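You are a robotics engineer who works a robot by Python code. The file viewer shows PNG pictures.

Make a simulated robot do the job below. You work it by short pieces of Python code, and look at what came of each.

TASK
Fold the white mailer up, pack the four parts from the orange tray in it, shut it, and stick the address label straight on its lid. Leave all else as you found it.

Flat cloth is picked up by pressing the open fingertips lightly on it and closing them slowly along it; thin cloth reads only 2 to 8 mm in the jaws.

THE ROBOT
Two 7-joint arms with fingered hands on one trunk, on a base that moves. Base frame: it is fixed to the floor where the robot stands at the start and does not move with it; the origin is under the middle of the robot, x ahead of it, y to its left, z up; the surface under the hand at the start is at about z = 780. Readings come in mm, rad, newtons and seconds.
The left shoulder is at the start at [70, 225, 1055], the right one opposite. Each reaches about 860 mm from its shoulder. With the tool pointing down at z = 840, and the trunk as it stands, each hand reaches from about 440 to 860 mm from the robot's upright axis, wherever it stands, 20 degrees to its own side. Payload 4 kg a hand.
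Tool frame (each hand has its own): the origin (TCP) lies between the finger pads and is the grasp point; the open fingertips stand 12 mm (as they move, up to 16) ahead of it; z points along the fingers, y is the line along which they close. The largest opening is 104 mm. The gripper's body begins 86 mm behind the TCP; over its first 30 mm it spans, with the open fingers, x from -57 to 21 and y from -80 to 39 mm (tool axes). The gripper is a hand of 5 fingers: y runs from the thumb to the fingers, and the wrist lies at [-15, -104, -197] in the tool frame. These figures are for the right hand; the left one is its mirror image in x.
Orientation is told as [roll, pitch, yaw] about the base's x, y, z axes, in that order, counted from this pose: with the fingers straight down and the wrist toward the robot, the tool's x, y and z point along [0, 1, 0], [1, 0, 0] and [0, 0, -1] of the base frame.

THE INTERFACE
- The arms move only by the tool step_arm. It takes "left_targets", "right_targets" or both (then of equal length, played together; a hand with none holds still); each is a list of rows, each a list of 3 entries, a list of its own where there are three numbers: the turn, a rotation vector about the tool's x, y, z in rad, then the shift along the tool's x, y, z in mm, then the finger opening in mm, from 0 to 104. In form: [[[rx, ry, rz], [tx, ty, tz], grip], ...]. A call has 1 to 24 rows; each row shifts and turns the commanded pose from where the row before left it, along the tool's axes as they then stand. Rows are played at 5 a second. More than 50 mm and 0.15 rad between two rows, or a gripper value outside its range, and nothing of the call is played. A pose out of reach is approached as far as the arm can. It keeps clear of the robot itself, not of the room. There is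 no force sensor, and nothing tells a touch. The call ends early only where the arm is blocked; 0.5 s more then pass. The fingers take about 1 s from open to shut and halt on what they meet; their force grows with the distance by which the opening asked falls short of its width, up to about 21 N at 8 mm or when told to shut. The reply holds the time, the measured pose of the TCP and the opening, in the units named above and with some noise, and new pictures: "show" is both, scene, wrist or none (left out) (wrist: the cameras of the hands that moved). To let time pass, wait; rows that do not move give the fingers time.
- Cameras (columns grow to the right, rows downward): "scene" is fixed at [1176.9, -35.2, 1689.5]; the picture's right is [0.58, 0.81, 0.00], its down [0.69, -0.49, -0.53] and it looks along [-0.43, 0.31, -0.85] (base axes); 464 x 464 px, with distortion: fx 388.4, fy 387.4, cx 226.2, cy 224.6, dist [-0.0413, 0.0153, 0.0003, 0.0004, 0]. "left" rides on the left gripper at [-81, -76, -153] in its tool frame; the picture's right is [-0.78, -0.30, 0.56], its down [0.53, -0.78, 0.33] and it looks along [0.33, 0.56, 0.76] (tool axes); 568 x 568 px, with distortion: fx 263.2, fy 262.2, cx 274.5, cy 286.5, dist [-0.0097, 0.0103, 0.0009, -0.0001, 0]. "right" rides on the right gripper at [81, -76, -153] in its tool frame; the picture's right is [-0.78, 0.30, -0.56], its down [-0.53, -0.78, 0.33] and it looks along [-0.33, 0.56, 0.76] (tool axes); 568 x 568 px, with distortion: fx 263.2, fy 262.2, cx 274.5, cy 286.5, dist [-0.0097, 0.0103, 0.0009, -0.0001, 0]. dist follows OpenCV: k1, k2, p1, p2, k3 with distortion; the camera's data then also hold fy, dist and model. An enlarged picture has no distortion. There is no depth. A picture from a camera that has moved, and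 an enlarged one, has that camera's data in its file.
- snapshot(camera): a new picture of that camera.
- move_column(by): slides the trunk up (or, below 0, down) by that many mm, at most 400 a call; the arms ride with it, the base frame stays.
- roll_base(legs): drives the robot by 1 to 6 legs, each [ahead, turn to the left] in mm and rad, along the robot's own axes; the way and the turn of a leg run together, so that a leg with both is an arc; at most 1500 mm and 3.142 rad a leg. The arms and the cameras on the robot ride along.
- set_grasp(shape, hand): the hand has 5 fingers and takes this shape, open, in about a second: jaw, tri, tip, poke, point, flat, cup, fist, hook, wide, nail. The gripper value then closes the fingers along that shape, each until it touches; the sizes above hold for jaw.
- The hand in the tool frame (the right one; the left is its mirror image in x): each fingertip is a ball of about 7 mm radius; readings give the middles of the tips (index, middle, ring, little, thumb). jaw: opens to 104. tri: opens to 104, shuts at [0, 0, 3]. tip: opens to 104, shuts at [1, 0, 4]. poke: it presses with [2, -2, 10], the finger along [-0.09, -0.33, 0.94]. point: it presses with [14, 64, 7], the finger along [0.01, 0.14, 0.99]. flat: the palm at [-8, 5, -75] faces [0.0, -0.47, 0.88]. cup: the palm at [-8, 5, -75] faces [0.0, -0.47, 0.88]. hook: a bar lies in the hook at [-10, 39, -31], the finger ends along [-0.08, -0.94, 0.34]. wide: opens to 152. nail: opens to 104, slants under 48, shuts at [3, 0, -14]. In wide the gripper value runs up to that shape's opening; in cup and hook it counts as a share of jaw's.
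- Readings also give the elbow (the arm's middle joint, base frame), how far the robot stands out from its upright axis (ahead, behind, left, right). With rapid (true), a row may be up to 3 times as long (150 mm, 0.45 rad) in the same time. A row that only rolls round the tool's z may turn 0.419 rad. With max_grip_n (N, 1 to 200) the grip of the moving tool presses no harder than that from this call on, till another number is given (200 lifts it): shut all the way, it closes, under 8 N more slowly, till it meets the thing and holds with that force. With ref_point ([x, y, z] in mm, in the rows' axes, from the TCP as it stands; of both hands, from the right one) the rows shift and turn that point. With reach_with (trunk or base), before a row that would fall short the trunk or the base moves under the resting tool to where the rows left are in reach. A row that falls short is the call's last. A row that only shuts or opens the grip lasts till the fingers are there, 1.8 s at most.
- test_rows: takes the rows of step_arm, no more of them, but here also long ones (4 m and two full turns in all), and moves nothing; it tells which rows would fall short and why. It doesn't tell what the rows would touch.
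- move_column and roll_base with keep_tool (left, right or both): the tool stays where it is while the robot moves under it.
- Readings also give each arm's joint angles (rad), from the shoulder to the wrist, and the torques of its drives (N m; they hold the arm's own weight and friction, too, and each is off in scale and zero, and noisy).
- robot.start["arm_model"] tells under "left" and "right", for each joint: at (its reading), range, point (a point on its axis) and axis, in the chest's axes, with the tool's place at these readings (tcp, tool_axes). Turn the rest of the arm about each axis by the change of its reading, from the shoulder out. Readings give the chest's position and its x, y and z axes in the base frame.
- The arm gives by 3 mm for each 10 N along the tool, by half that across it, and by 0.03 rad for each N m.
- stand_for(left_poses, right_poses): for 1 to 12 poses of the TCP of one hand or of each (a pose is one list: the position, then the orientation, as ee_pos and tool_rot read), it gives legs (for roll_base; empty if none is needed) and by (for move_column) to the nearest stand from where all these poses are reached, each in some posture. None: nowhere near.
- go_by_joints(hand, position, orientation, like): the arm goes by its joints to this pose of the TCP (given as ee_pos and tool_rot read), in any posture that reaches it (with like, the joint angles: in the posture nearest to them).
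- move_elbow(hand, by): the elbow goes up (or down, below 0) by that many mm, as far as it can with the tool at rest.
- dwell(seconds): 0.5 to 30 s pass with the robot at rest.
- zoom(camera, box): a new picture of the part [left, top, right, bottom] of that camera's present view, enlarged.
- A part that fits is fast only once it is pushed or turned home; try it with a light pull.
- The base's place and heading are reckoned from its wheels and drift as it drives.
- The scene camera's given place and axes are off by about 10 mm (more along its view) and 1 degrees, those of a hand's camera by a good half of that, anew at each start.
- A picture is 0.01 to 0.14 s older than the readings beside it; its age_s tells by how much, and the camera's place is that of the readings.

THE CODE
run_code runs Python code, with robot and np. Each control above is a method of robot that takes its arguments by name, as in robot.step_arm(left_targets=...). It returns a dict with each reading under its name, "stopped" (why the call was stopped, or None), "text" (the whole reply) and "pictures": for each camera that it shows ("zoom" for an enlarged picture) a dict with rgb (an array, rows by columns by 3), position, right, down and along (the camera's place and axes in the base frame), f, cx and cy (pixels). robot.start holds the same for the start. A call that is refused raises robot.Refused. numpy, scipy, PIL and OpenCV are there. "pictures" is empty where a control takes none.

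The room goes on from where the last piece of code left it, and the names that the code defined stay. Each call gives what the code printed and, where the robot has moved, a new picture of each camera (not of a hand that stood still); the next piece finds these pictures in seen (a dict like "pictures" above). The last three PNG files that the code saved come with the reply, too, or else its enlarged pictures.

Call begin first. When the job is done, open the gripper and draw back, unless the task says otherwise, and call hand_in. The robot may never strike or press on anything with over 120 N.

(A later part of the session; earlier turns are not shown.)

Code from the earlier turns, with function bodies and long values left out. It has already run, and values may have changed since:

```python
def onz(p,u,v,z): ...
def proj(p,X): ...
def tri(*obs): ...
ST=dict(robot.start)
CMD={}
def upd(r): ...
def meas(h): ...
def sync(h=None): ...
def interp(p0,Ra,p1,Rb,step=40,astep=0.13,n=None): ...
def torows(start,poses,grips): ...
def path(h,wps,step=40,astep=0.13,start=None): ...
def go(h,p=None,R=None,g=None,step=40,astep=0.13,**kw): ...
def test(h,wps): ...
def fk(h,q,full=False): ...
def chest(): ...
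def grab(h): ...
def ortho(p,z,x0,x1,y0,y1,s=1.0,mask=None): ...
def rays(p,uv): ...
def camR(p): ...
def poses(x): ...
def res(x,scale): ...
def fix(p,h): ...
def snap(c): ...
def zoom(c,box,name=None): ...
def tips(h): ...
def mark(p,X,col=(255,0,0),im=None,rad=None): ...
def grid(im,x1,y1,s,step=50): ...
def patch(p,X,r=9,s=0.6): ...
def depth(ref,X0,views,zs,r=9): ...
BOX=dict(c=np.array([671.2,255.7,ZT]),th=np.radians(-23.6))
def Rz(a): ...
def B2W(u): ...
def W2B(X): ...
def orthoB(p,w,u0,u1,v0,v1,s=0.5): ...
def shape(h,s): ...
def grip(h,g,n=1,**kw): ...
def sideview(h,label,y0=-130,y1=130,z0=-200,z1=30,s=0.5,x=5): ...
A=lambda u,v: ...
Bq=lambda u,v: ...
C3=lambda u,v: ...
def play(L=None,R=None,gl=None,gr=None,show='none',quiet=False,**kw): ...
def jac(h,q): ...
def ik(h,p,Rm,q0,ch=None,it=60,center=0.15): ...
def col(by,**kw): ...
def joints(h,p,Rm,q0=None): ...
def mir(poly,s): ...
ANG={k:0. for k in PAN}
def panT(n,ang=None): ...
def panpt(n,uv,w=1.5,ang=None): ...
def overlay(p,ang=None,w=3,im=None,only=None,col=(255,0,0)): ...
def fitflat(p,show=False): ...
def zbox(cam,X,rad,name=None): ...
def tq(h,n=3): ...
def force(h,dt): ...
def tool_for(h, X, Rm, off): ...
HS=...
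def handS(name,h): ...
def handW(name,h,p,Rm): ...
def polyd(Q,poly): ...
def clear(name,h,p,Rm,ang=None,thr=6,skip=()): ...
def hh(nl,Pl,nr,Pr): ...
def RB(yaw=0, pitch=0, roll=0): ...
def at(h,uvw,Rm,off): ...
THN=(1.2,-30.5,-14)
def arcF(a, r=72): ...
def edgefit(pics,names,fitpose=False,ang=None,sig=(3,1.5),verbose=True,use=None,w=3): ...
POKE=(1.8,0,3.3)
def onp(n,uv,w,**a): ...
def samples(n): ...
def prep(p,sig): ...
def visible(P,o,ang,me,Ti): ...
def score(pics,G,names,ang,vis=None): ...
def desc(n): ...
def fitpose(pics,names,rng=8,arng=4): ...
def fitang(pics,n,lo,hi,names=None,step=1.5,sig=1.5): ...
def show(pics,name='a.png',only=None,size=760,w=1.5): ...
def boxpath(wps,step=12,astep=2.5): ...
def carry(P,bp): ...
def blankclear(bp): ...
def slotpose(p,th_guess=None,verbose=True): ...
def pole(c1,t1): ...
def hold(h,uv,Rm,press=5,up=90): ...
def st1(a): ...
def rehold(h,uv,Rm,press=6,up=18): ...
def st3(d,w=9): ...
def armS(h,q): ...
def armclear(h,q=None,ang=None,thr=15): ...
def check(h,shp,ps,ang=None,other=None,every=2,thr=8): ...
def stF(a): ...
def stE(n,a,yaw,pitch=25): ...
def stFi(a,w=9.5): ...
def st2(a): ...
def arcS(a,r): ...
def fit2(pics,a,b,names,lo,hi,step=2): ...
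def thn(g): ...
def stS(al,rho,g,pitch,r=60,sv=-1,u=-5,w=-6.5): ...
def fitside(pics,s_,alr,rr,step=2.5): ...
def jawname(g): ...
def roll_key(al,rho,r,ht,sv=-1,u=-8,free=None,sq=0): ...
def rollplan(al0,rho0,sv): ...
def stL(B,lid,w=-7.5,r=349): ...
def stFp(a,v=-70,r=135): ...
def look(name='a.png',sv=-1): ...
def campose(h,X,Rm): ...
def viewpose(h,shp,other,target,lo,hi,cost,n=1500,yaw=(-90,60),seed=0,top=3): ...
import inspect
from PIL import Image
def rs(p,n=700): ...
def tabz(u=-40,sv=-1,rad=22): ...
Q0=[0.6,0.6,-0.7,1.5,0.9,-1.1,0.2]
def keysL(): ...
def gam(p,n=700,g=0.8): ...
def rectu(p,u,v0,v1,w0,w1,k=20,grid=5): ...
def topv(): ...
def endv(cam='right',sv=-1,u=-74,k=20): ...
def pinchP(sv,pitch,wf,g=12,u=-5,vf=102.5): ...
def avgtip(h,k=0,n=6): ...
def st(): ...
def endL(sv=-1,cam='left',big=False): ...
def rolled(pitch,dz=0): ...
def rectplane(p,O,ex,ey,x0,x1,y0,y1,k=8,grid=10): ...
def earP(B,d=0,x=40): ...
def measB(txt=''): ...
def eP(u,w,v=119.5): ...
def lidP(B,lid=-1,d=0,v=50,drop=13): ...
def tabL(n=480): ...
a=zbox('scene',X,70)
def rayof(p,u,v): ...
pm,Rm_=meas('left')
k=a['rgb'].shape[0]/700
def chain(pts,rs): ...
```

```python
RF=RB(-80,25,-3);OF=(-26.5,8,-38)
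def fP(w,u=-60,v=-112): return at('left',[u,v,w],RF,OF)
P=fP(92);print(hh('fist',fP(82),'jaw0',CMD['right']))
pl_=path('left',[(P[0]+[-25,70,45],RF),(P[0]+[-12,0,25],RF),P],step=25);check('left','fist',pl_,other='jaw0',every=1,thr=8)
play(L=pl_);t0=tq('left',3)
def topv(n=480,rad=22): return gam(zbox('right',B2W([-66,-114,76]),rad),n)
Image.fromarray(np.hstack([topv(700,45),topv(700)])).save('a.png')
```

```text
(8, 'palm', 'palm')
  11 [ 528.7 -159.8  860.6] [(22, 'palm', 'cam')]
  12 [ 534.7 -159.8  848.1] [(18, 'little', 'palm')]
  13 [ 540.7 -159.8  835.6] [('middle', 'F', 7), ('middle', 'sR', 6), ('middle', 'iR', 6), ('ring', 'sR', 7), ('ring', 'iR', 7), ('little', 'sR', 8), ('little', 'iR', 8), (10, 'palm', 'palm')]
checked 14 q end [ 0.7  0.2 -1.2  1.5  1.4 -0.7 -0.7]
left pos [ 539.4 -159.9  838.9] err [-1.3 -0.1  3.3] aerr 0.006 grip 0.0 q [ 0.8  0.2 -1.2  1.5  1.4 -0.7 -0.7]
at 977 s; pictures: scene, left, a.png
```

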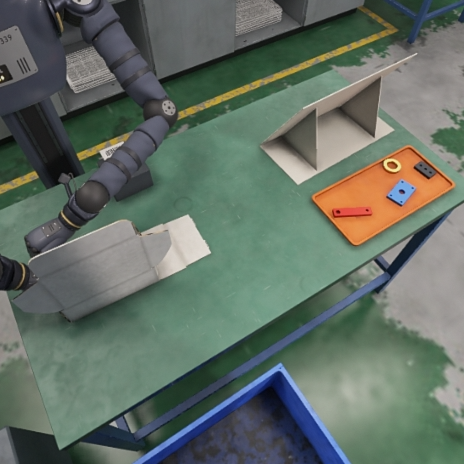

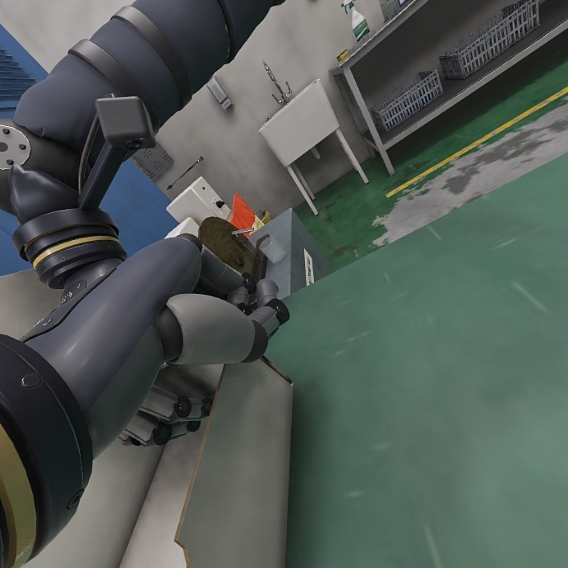

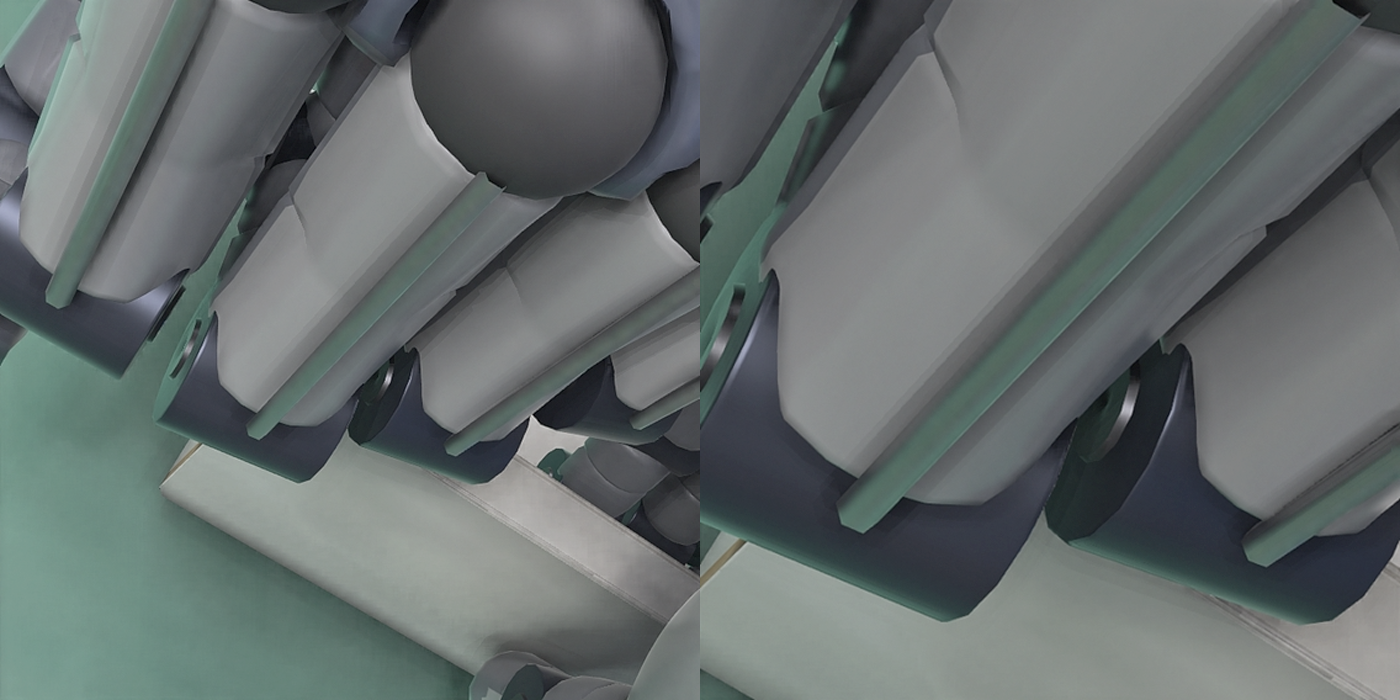

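```python
def strv(n=480): return gam(zbox('right',B2W([-30,-114,75]),14),n)
def fw():
    o=[]
    for i in range(4): snap('scene');p_,R_=meas('left');o.append(p_+R_@(np.array(OF)*[-1,1,1]))
    return W2B(np.mean(o,0)).round(1)
ims=[strv()];print(fw())
for w in (84,79,74,69,64):
    go('left',*fP(w),step=2,quiet=True);F=force('left',tq('left',3)-t0);print(w,fw(),F.round(1));ims.append(strv())
    if F[2]<-44: break
while len(ims)<6: ims.append(ims[0]*0)
Image.fromarray(np.vstack([np.hstack(ims[:3]),np.hstack(ims[3:])])).save('a.png')
```

```text
[ -61.5 -112.2   95.3]
84 [ -62.9 -113.6   86.4] [-0.2  0.6  0.3]
79 [ -61.9 -111.4   84.1] [-1.3  0.3 -4.5]
74 [ -62.8 -113.1   85.4] [ -0.2  -1.6 -11.9]
69 [ -62.2 -113.5   84.1] [  0.4  -2.6 -19.5]
64 [ -62.3 -115.    83.4] [  1.2  -3.6 -25.6]
at 989 s; pictures: scene, left, a.png
```

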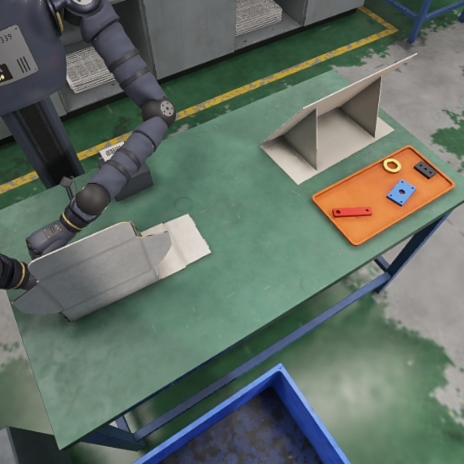

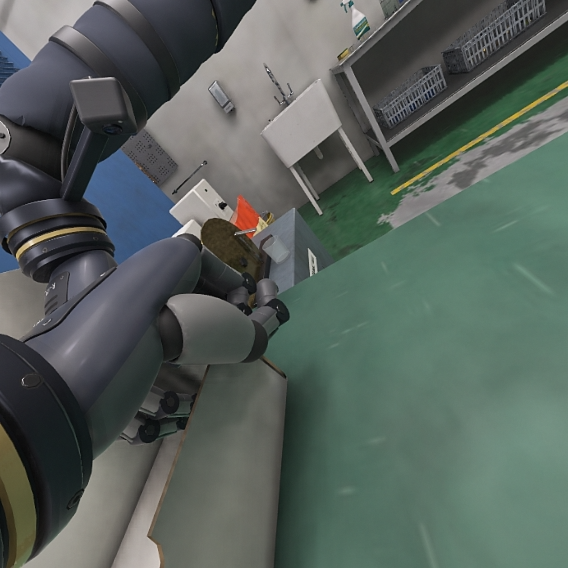

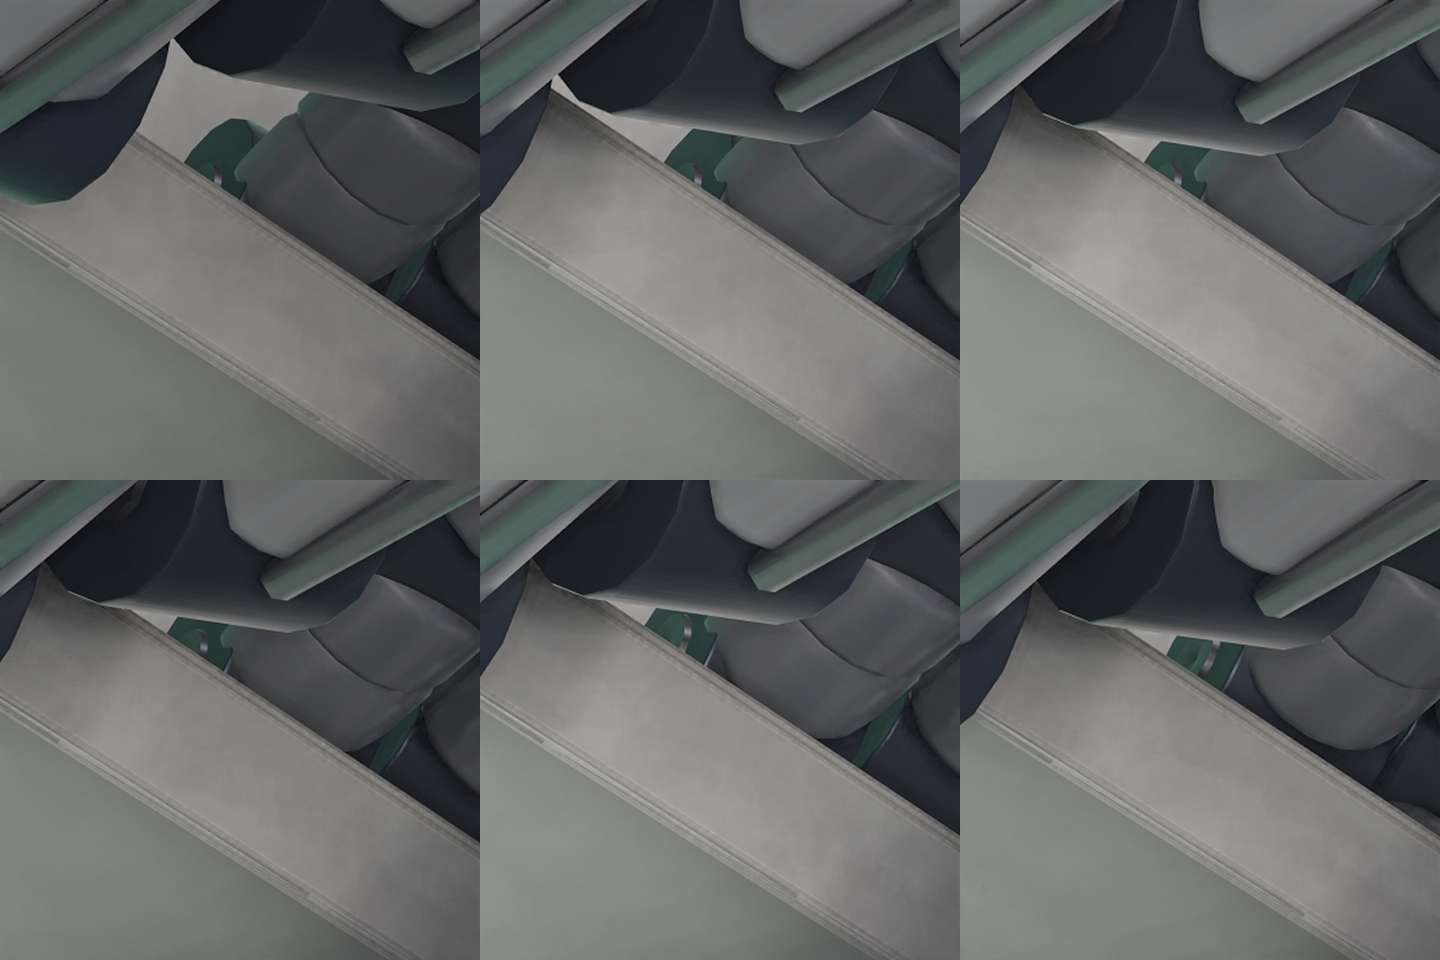

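```python
a=zbox('left',B2W([-74,-112,76]),28);b=zbox('right',B2W([-55,-112,80]),45);c=zbox('left',B2W([-30,-100,45]),55);d=zbox('scene',B2W([-50,-112,100]),70)
Image.fromarray(np.vstack([np.hstack([gam(a,640),gam(b,640)]),np.hstack([gam(c,640),gam(d,640)])])).save('a.png')
print(st(),meas('right')[0]-CMD['right'][0],ST['left_fingertips'])
```

```text
g 11.2 fingers v -100.3 thumb v -126.2 | left [-96.4 -99.8  97. ] [-1.2  0.7  3. ] [[-4.7, -5.2, -58.8], [9.8, -6.8, -58.1], [24.1, -9.8, -62.8], [37.2, -9.3, -66.9], [-18.9, 18.2, -20.1]]
at 989 s; pictures: a.png
```

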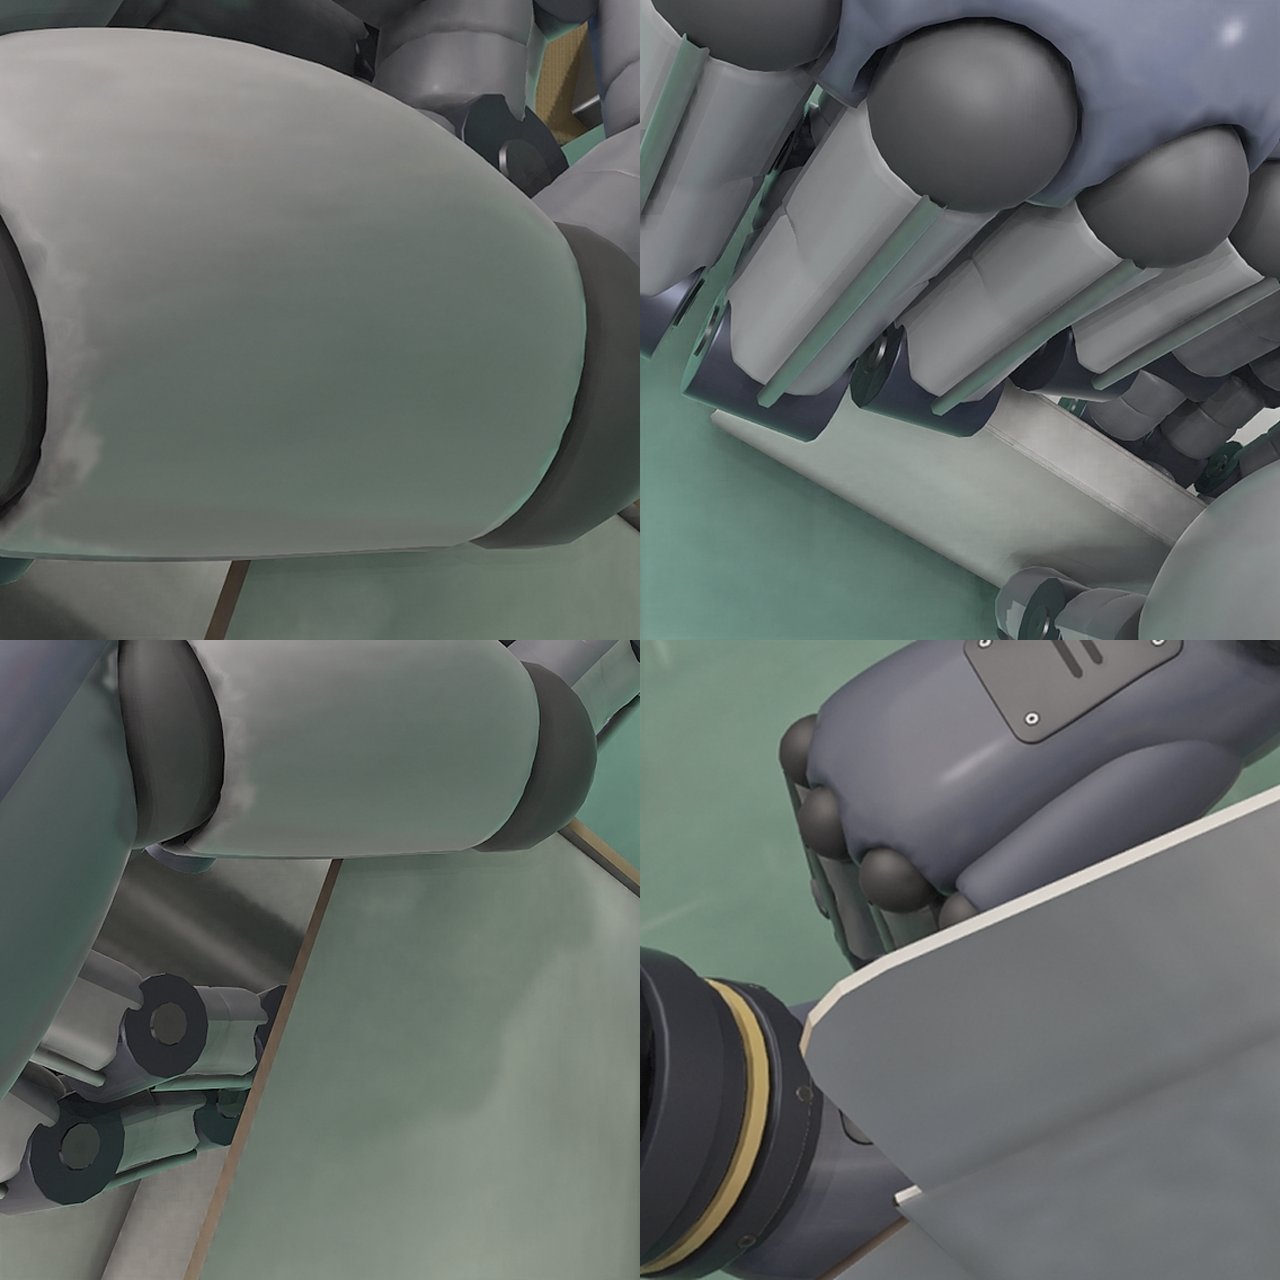

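```python
ims=[strv()]
for w in (59,54,49,44):
    go('left',*fP(w,v=-111),step=2,quiet=True);F=force('left',tq('left',3)-t0);print(w,fw(),F.round(1),np.array(ST['left_fingertips'])[1:4].tolist());ims.append(strv())
    if F[2]<-47: break
ims.append(topv(480,45))
while len(ims)<6: ims.append(ims[0]*0)
Image.fromarray(np.vstack([np.hstack(ims[:3]),np.hstack(ims[3:])])).save('a.png')
```

```text
59 [ -62.4 -113.8   83.3] [  2.   -4.3 -34. ] [[9.8, -6.8, -58.1], [24.0, -10.0, -63.3], [37.2, -9.3, -66.9]]
54 [ -62.4 -113.5   83.7] [  1.6  -4.8 -39.9] [[9.8, -6.8, -58.1], [25.3, -10.2, -62.8], [37.2, -9.3, -66.9]]
49 [ -62.4 -113.9   83.8] [  1.6  -5.1 -47.8] [[9.8, -6.8, -58.1], [25.0, -10.0, -63.0], [37.2, -9.3, -66.9]]
at 996 s; pictures: scene, a.png
```

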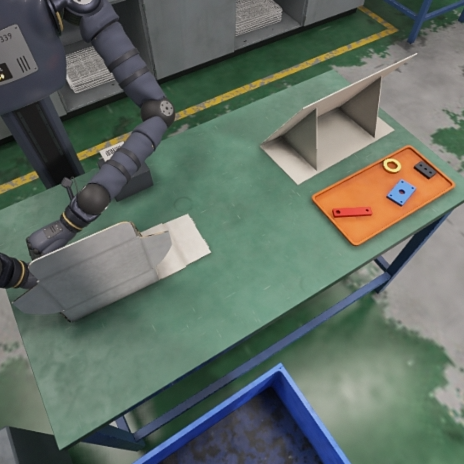

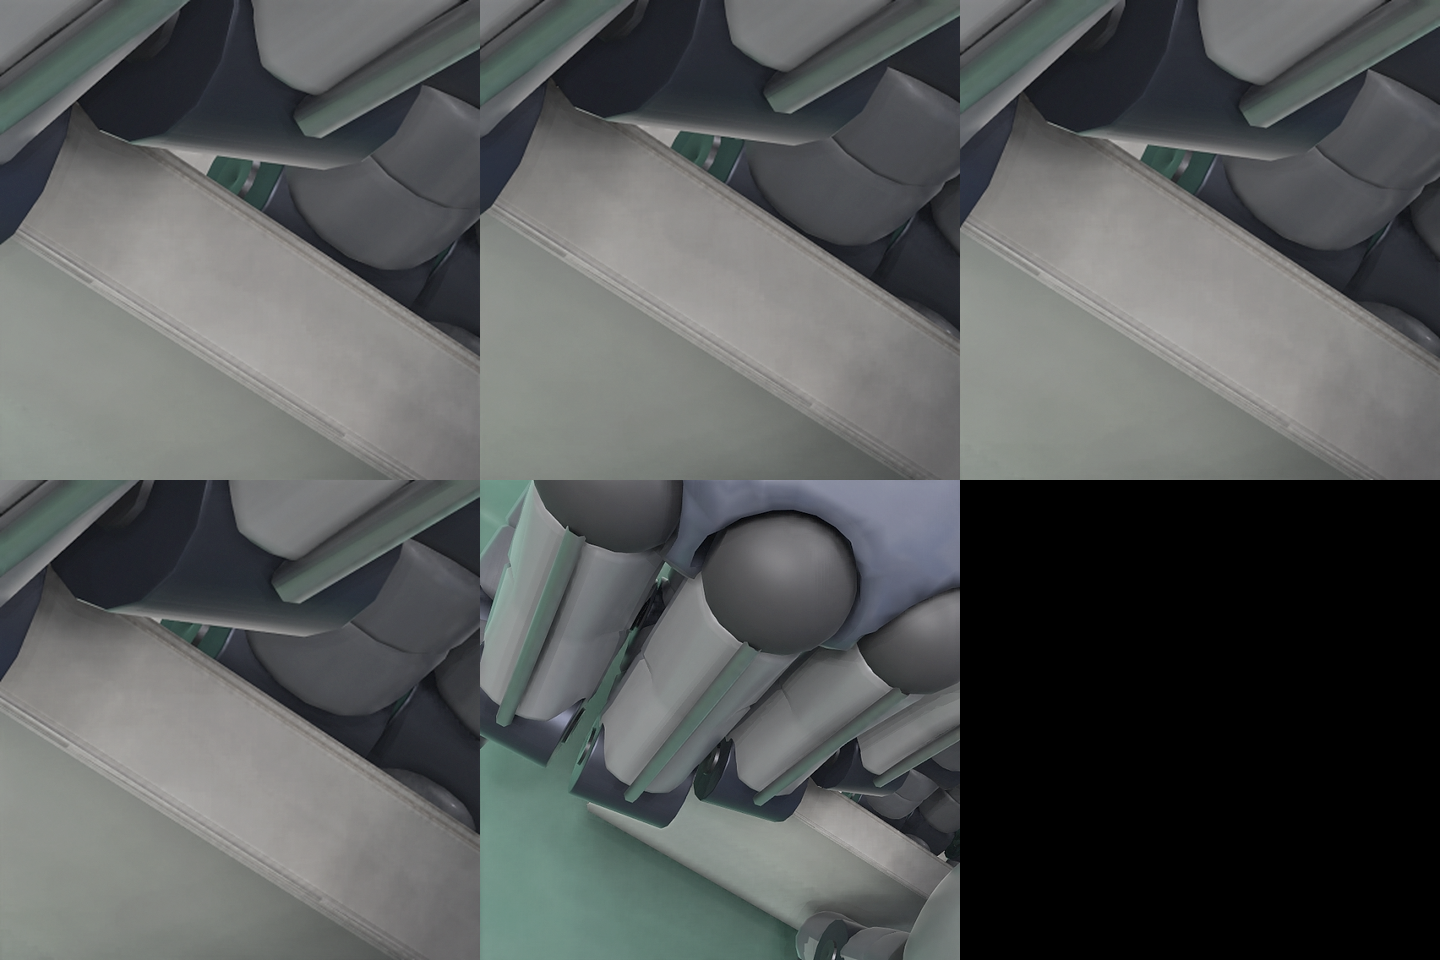

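```python
def rt(h='right'):
    o=[]
    for i in range(4): snap('scene');o.append(ST[h+'_fingertips'])
    o=np.mean(o,0);return 'g %.1f fy %s thumb %s'%(ST[h+'_grip_width'],o[:4,1].round(1),o[4].round(1))
print('48N',rt())
go('left',*fP(78,v=-110),step=3,quiet=True);print('unloaded',rt(),force('left',tq('left',3)-t0).round(1));ims=[strv()]
go('left',*fP(90,v=-110),step=3,quiet=True);print('off',rt());ims.append(strv())
grip('right',4,2,quiet=True);print('firm',rt());ims.append(strv())
Image.fromarray(np.hstack(ims)).save('a.png')
```

```text
48N g 10.7 fy [11.7 13.5 12.9 14.7] thumb [ -0.3 -13.1   3. ]
unloaded g 11.8 fy [11.7 13.5 12.9 14.7] thumb [ -0.5 -12.8   2.7] [-0.5 -0.6 -6.7]
off g 11.3 fy [12.7 13.5 12.9 14.7] thumb [ -0.4 -13.6   2.8]
firm g 8.0 fy [ 9.9 10.5  8.6  9.3] thumb [  0.3 -10.7   2.9]
at 1003 s; pictures: scene, right, left, a.png
```

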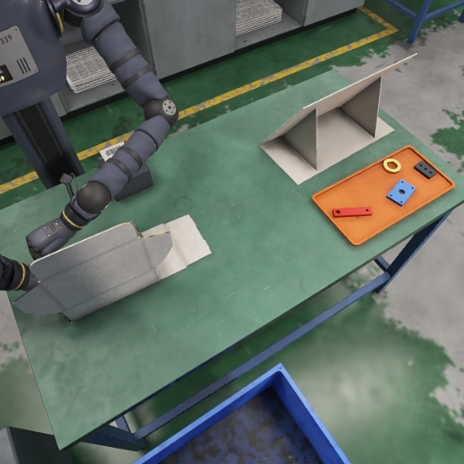

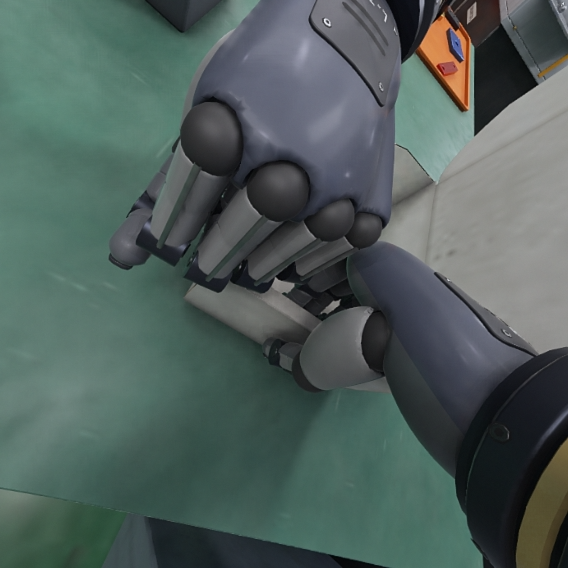

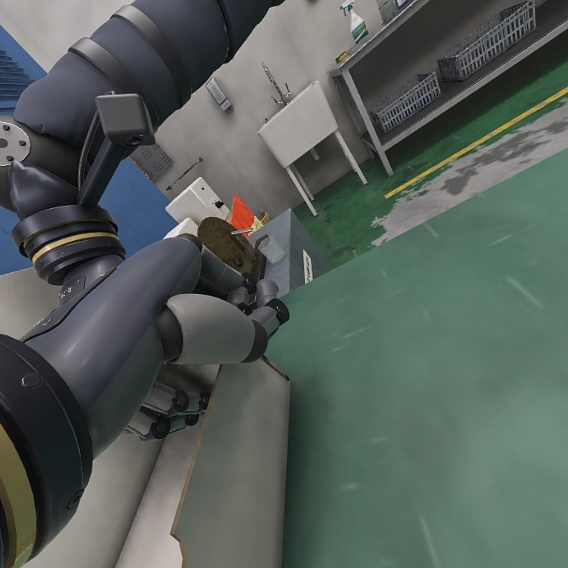

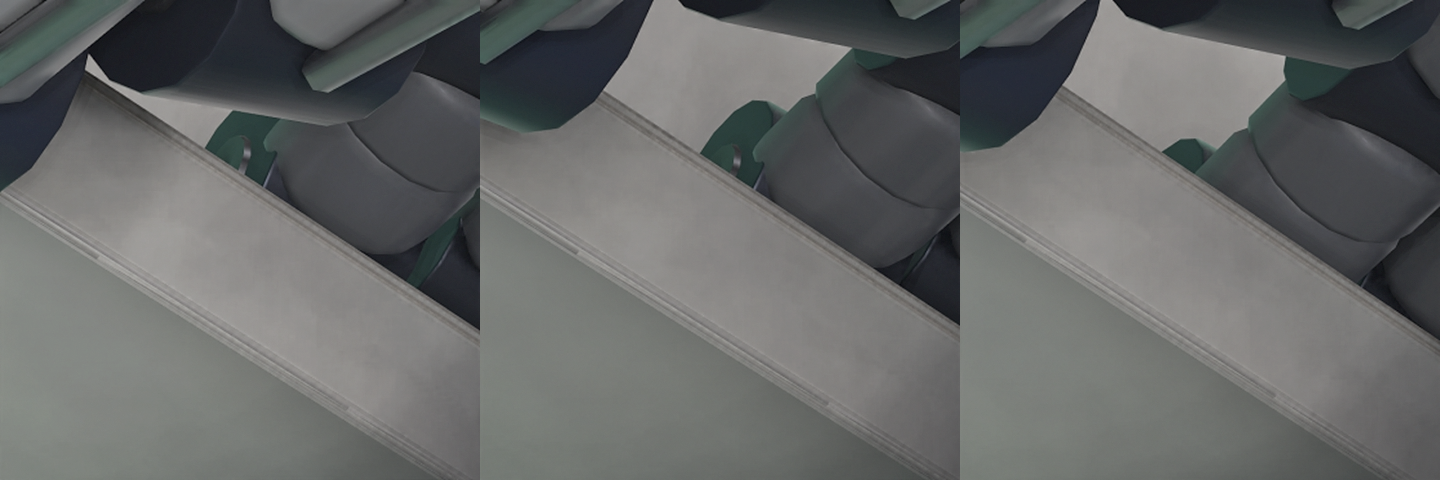

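```python
grip('right',0,3,quiet=True,max_grip_n=7);print('7N',rt());ims=[strv()]
for w in (82,74,66,58,50):
    go('left',*fP(w,v=-110+(82-w)*0.1),step=2.5,quiet=True);F=force('left',tq('left',3)-t0);print(w,fw(),F.round(1),rt());ims.append(strv())
Image.fromarray(np.vstack([np.hstack(ims[:3]),np.hstack(ims[3:])])).save('a.png')
```

```text
7N g 7.7 fy [ 9.9  9.7 10.1  9.3] thumb [  1.2 -10.6   2.9]
82 [ -62.3 -110.7   85.2] [-0.3  0.5  0.1] g 7.8 fy [ 9.9  9.9 10.1  9.3] thumb [  0.6 -10.6   3.6]
74 [ -62.4 -110.5   83.7] [  1.4   0.2 -11.3] g 7.7 fy [ 9.9  9.9 10.1  9.3] thumb [ -0.8 -10.6   3.2]
66 [ -61.9 -111.1   84.2] [  3.2  -1.2 -23.3] g 7.9 fy [9.9 9.2 9.6 7.2] thumb [  1.2 -10.9   3.4]
58 [ -62.6 -108.9   81.7] [  4.2  -3.1 -31.7] g 8.2 fy [9.9 9.2 9.4 7.2] thumb [  1.2 -10.9   3.4]
50 [ -61.7 -109.2   80.8] [  3.5  -3.7 -42.2] g 7.5 fy [9.9 9.8 9.7 7.2] thumb [ -0.5 -11.5   3.6]
at 1017 s; pictures: scene, left, a.png
```

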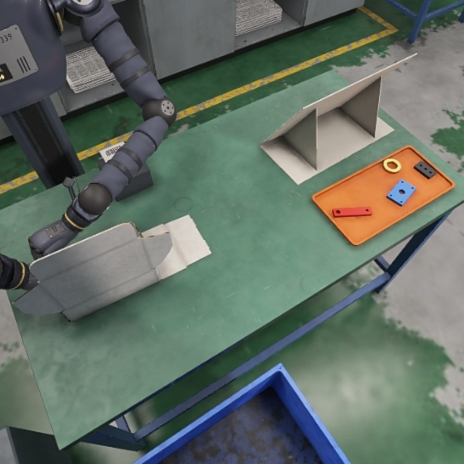

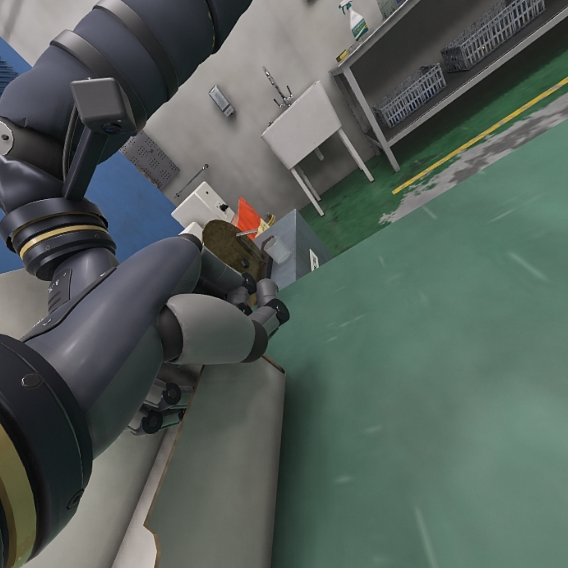

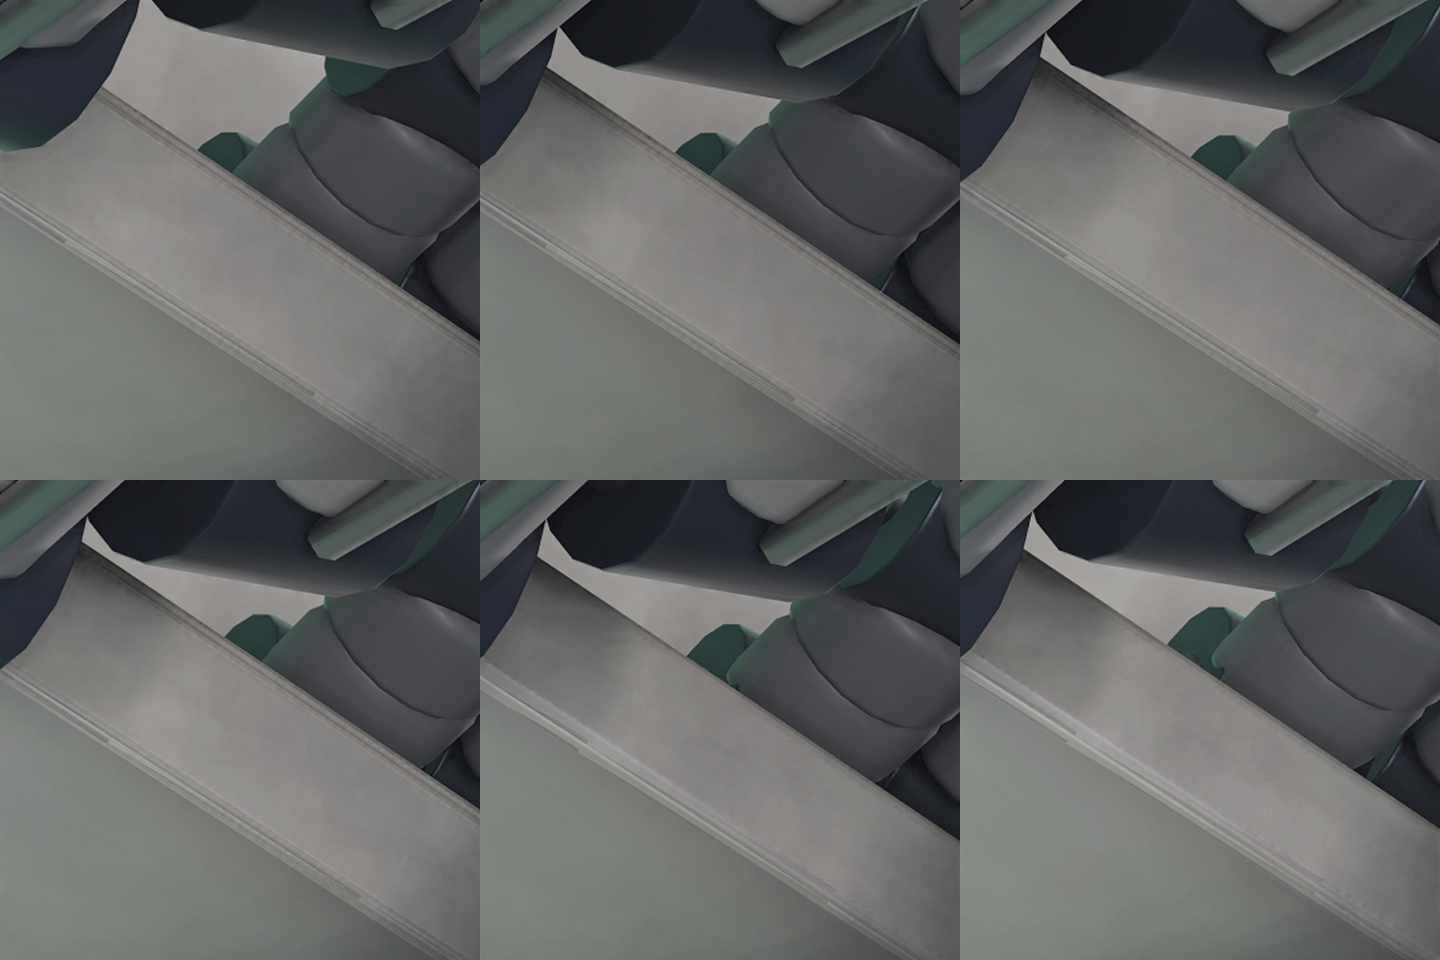

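```python
upd(robot.dwell(seconds=20));print(fw(),force('left',tq('left',3)-t0).round(1))
play(R=[CMD['right']]*4,gr=[16,24,34,46],quiet=True,max_grip_n=200);ims=[strv()];print(fw())
go('left',*fP(76,v=-109),step=3,quiet=True);go('left',*fP(94,v=-110),step=3,quiet=True);ims.append(strv())
P=fP(94)
play(L=path('left',[(P[0]+[-12,0,25],RF),(P[0]+[-25,70,45],RF),([590,10,950],RB(-30,10))],step=25),quiet=True)
shape('left','point')
ims.append(gam(zbox('left',B2W([-35,-110,4]),30),480))
Image.fromarray(np.hstack(ims)).save('a.png')
```

```text
[ -61.6 -109.5   80.9] [  3.9  -5.5 -42.6]
[ -61.6 -109.4   80.9]
at 1051 s; pictures: scene, right, left, a.png
```

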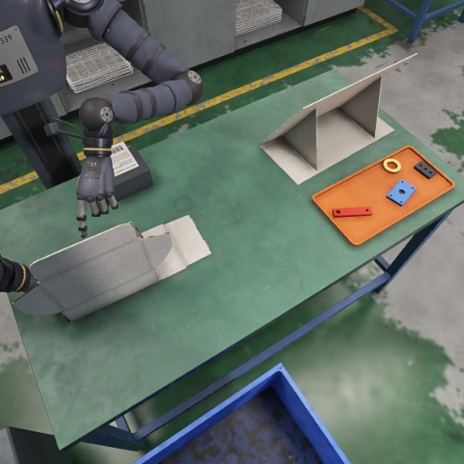

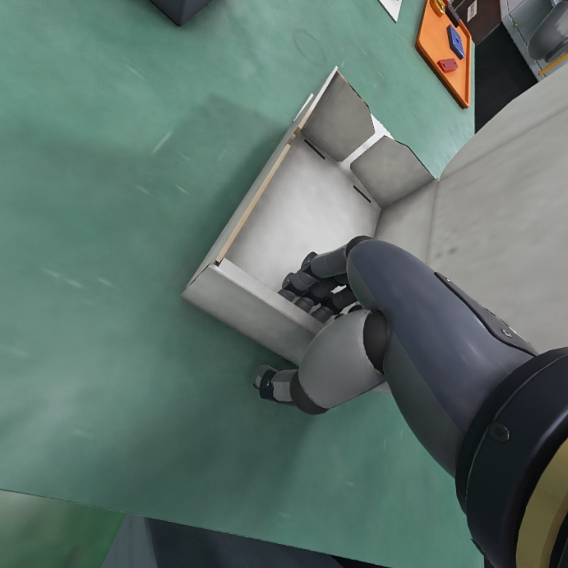

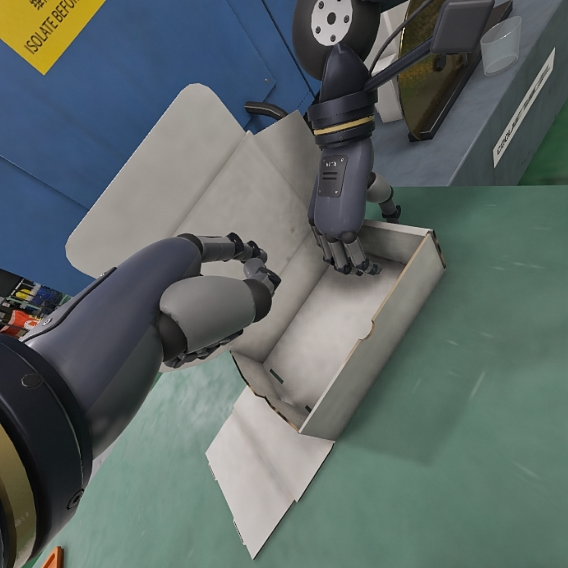

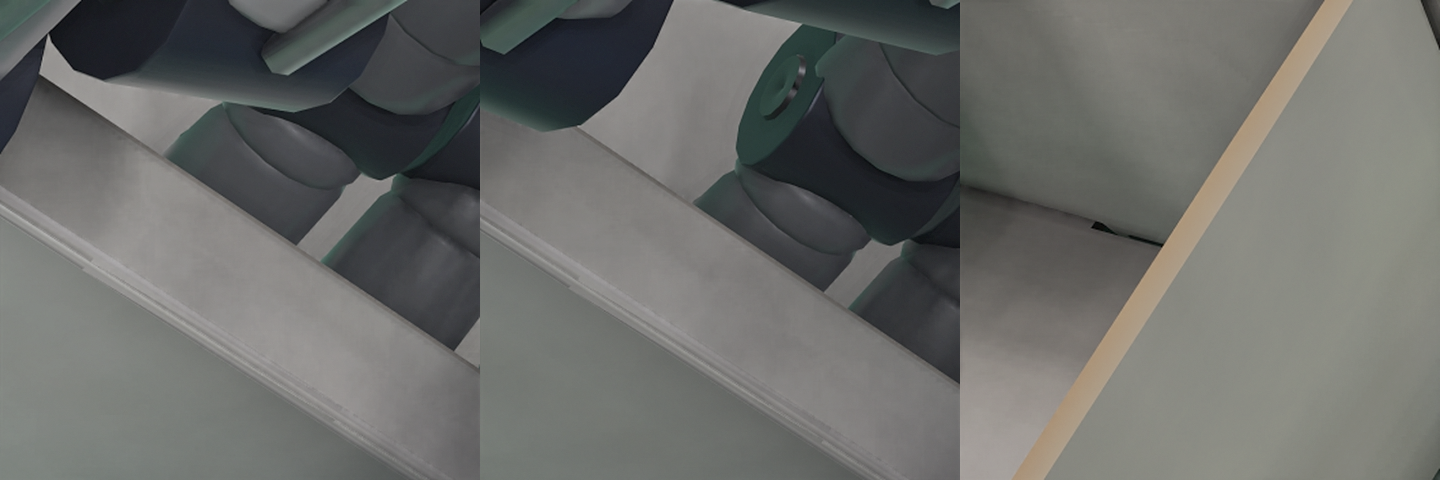

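```python
go('right',CMD['right'][0]+[0,0,85],step=15,quiet=True)
go('right',CMD['right'][0]+[-20,-90,10],quiet=True)
shape('right','poke')
pl=snap('left');z=zbox('scene',B2W([0,40,40]),260);pr=snap('right')
ANG.update(oR=90,sR=82,iR=98);fitpose([z,pl,pr],['base','oL','iL','F'],rng=4,arng=2)
PV=campose('right',B2W((-205,-117,98)),RB(0,40))
W1=[([600,-290,895],RB(45,15)),(PV[0]+[0,-30,60],PV[1]),PV];pr_=path('right',W1,step=25);check('right','poke',pr_,other='point',every=2)
play(R=pr_)
go('left',[600,20,935],RB(-45,-8),quiet=True)
Image.fromarray(np.hstack([endL(-1,'right'),gam(zbox('left',B2W([-35,-110,4]),25),560),gam(zbox('left',B2W([40,-110,4]),25),560)])).save('a.png')
z=zbox('scene',B2W([60,0,120]),220);fitang([z,snap('right'),snap('left')],'B',82,95,names=['B','lid','tuck','dL','dR'],step=0.25)
```

```text
pose [647.1 -46.8 780. ] -6.33 score 271
checked 17 q end [-0.2  0.7 -0.5  2.  -0.9 -0.8  1.5]
right pos [ 577.9 -239.2  810.1] err [ 0.8 -1.   0.5] aerr 0.005 grip 0.1 q [-0.3  0.5 -0.4  2.  -0.9 -0.6  1.3]
B 90 (score 196, next 35 at 82)
at 1062 s; pictures: scene, right, left, a.png
```

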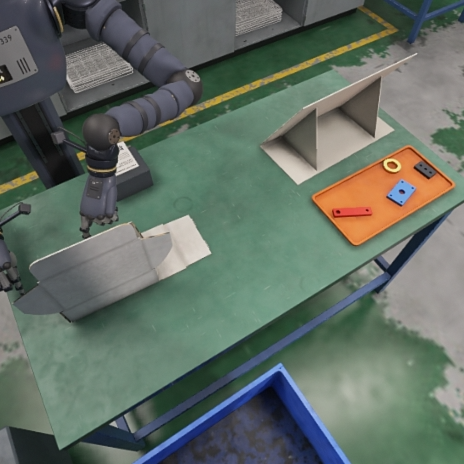

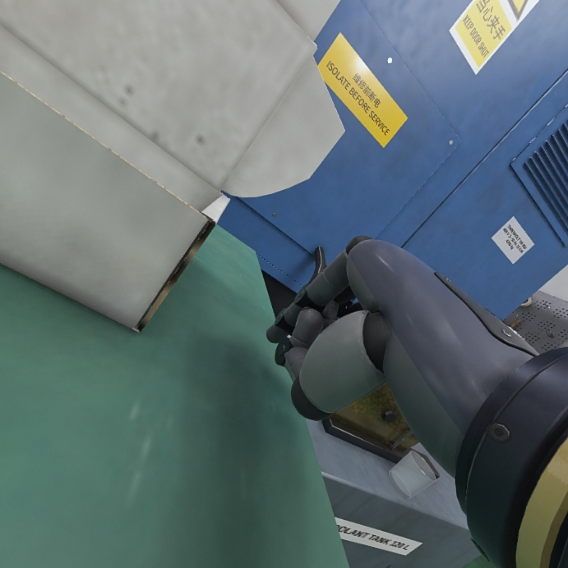

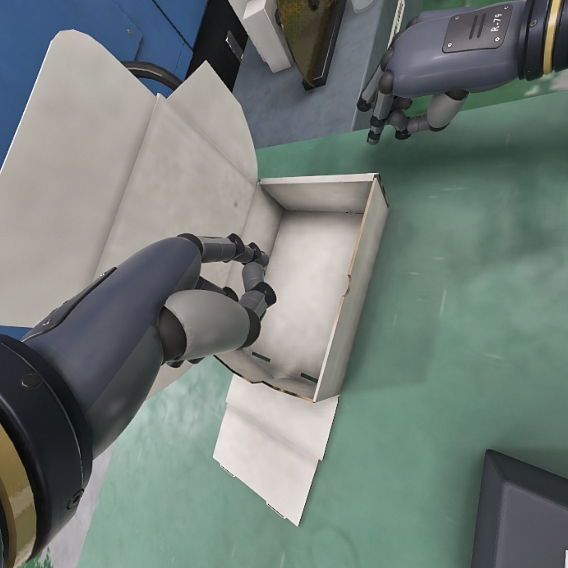

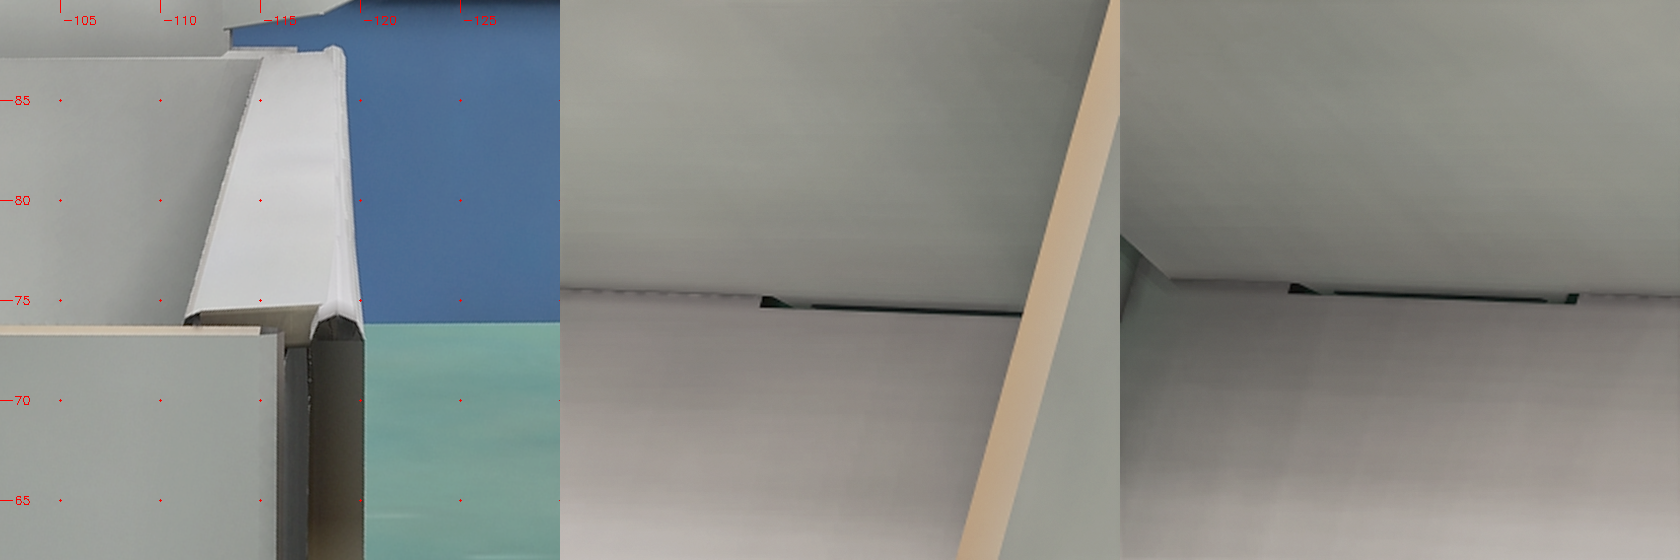

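```python
ANG.update(oR=90,sR=92,iR=88,B=90,lid=0)
RH=RB(75,10)
for v in (-30,-45,-60):
    P=at('right',[-5,v,9.3],RH,POKE);print(v,[x for x in clear('poke','right',*P,thr=8) if not(x[0]=='index' and x[1] in('base','table'))])
PH=at('right',[-5,-45,9.3],RH,POKE)
RN=RB(-90,10)
def nailP(a,R): return at('left',[-3,119+R*np.cos(np.radians(a))-4.5*np.sin(np.radians(a)),1.5+R*np.sin(np.radians(a))+4.5*np.cos(np.radians(a))],RN,THN)
for a in (0,15,30,45):
    ang=dict(ANG,oL=a);P=nailP(a,155);print(a,clear('nail48','left',*P,ang,thr=5),hh('nail48',P,'poke',PH))
for al,rho in ((20,0),(35,10),(50,25),(70,45),(90,70)):
  for g,pitch in ((46,10),(46,30),(104,15),(104,30)):
    P,ang,_=stS(al,rho,g,pitch,sv=1);q,e,mg,el=ik('left',*P,Q0,it=25)
    print(al,rho,g,pitch,round(mg,2),[c for c in clear('nail48' if g<50 else 'tip104','left',*P,ang,thr=4) if c[:2]!=('thumb','iL')],[c for c in clear('nail48' if g<50 else 'tip104','left',*P,ang,thr=4) if c[:2]==('thumb','iL')],hh('nail48' if g<50 else 'tip104',P,'poke',PH))
```

```text
-30 []
-45 []
-60 [('thumb', 'eFR', -2), ('thumb', 'oR', 3), ('thumb', 'sR', -6), ('thumb', 'iR', -6)]
0 [('thumb', 'table', -1), ('thumb', 'iL', -1)] (201, 'index', 'middle')
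15 [('thumb', 'iL', -1)] (196, 'index', 'palm')
30 [('thumb', 'iL', -1)] (182, 'index', 'palm')
45 [('thumb', 'iL', -1)] (163, 'index', 'palm')
20 0 46 10 0.59 [] [('thumb', 'iL', 0)] (183, 'index', 'palm')
20 0 46 30 0.44 [] [('thumb', 'iL', 0)] (201, 'index', 'palm')
20 0 104 15 0.6 [] [('thumb', 'iL', -8)] (149, 'index', 'middle')
20 0 104 30 0.49 [] [('thumb', 'iL', -8)] (158, 'index', 'palm')
35 10 46 10 0.59 [] [('thumb', 'iL', 0)] (165, 'index', 'palm')
35 10 46 30 0.48 [] [('thumb', 'iL', 0)] (182, 'index', 'palm')
35 10 104 15 0.61 [] [('thumb', 'iL', -8)] (129, 'index', 'palm')
35 10 104 30 0.53 [] [('thumb', 'iL', -10)] (140, 'index', 'palm')
50 25 46 10 0.6 [] [('thumb', 'iL', 0)] (134, 'index', 'palm')
50 25 46 30 0.55 [] [('thumb', 'iL', 0)] (153, 'index', 'palm')
50 25 104 15 0.63 [] [('thumb', 'iL', -8)] (95, 'index', 'palm')
50 25 104 30 0.59 [] [('thumb', 'iL', -6)] (114, 'index', 'palm')
70 45 46 10 0.66 [] [('thumb', 'iL', 0)] (79, 'index', 'palm')
70 45 46 30 0.65 [] [('thumb', 'iL', 0)] (103, 'index', 'palm')
70 45 104 15 0.69 [] [('thumb', 'iL', -9)] (47, 'index', 'palm')
70 45 104 30 0.69 [] [('thumb', 'iL', -8)] (76, 'index', 'palm')
90 70 46 10 0.7 [] [('thumb', 'iL', 0)] (14, 'index', 'palm')
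90 70 46 30 0.7 [] [('thumb', 'iL', -1)] (37, 'index', 'palm')
90 70 104 15 0.66 [] [('thumb', 'iL', -7)] (-4, 'index', 'palm')
90 70 104 30 0.67 [] [('thumb', 'iL', -8)] (25, 'index', 'palm')
at 1062 s; pictures: none, as the robot has not moved
```

```python
play(L=path('left',[([640,200,930],RB(-75,10))],step=35),quiet=True)
shape('left','nail');grip('left',46,quiet=True)
PH=at('right',[-5,-42,9.3],RH,POKE)
W1=[(PV[0]+[0,-30,70],PV[1]),([610,-240,920],RB(45,15)),(PH[0]+[0,0,110],RH)];pr_=path('right',W1,step=30);check('right','poke',pr_,other='nail48',every=2)
play(R=pr_,quiet=True)
hold('right',(-5,-42),RH,press=9,up=110)
P=nailP(0,166);go('left',P[0]+[0,0,60],P[1],quiet=True);go('left',P[0]+[0,0,2],P[1],step=12)
pl=snap('left');z=zbox('scene',B2W([0,200,10]),130);pr=snap('right')
fitpose([z,pl,pr],['base','oL','iL','F'],rng=3,arng=1.5)
print(avgtip('left',4))
show([z,pl],only=['base','oL','iL'])
```

```text
checked 16 q end [ 0.9  0.8 -1.1  1.7  1.5 -0.9 -0.5]
right pos [638.9 -87.  792.4] err [-0.   2.1  8.9] aerr 0.010 grip 0.1 q [ 0.8  0.7 -1.1  1.5  1.5 -0.7 -0.7]
left pos [672.1 204.4 784.9] err [-1.  -0.   5.4] aerr 0.008 grip 44.9 q [ 0.9  0.5 -0.8  0.9  1.7 -1.4 -1.7]
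pose [647.8 -45.6 780. ] -6.23 score 215
[ -3.2 284.6  13.2]
at 1076 s; pictures: scene, right, left, a.png
```

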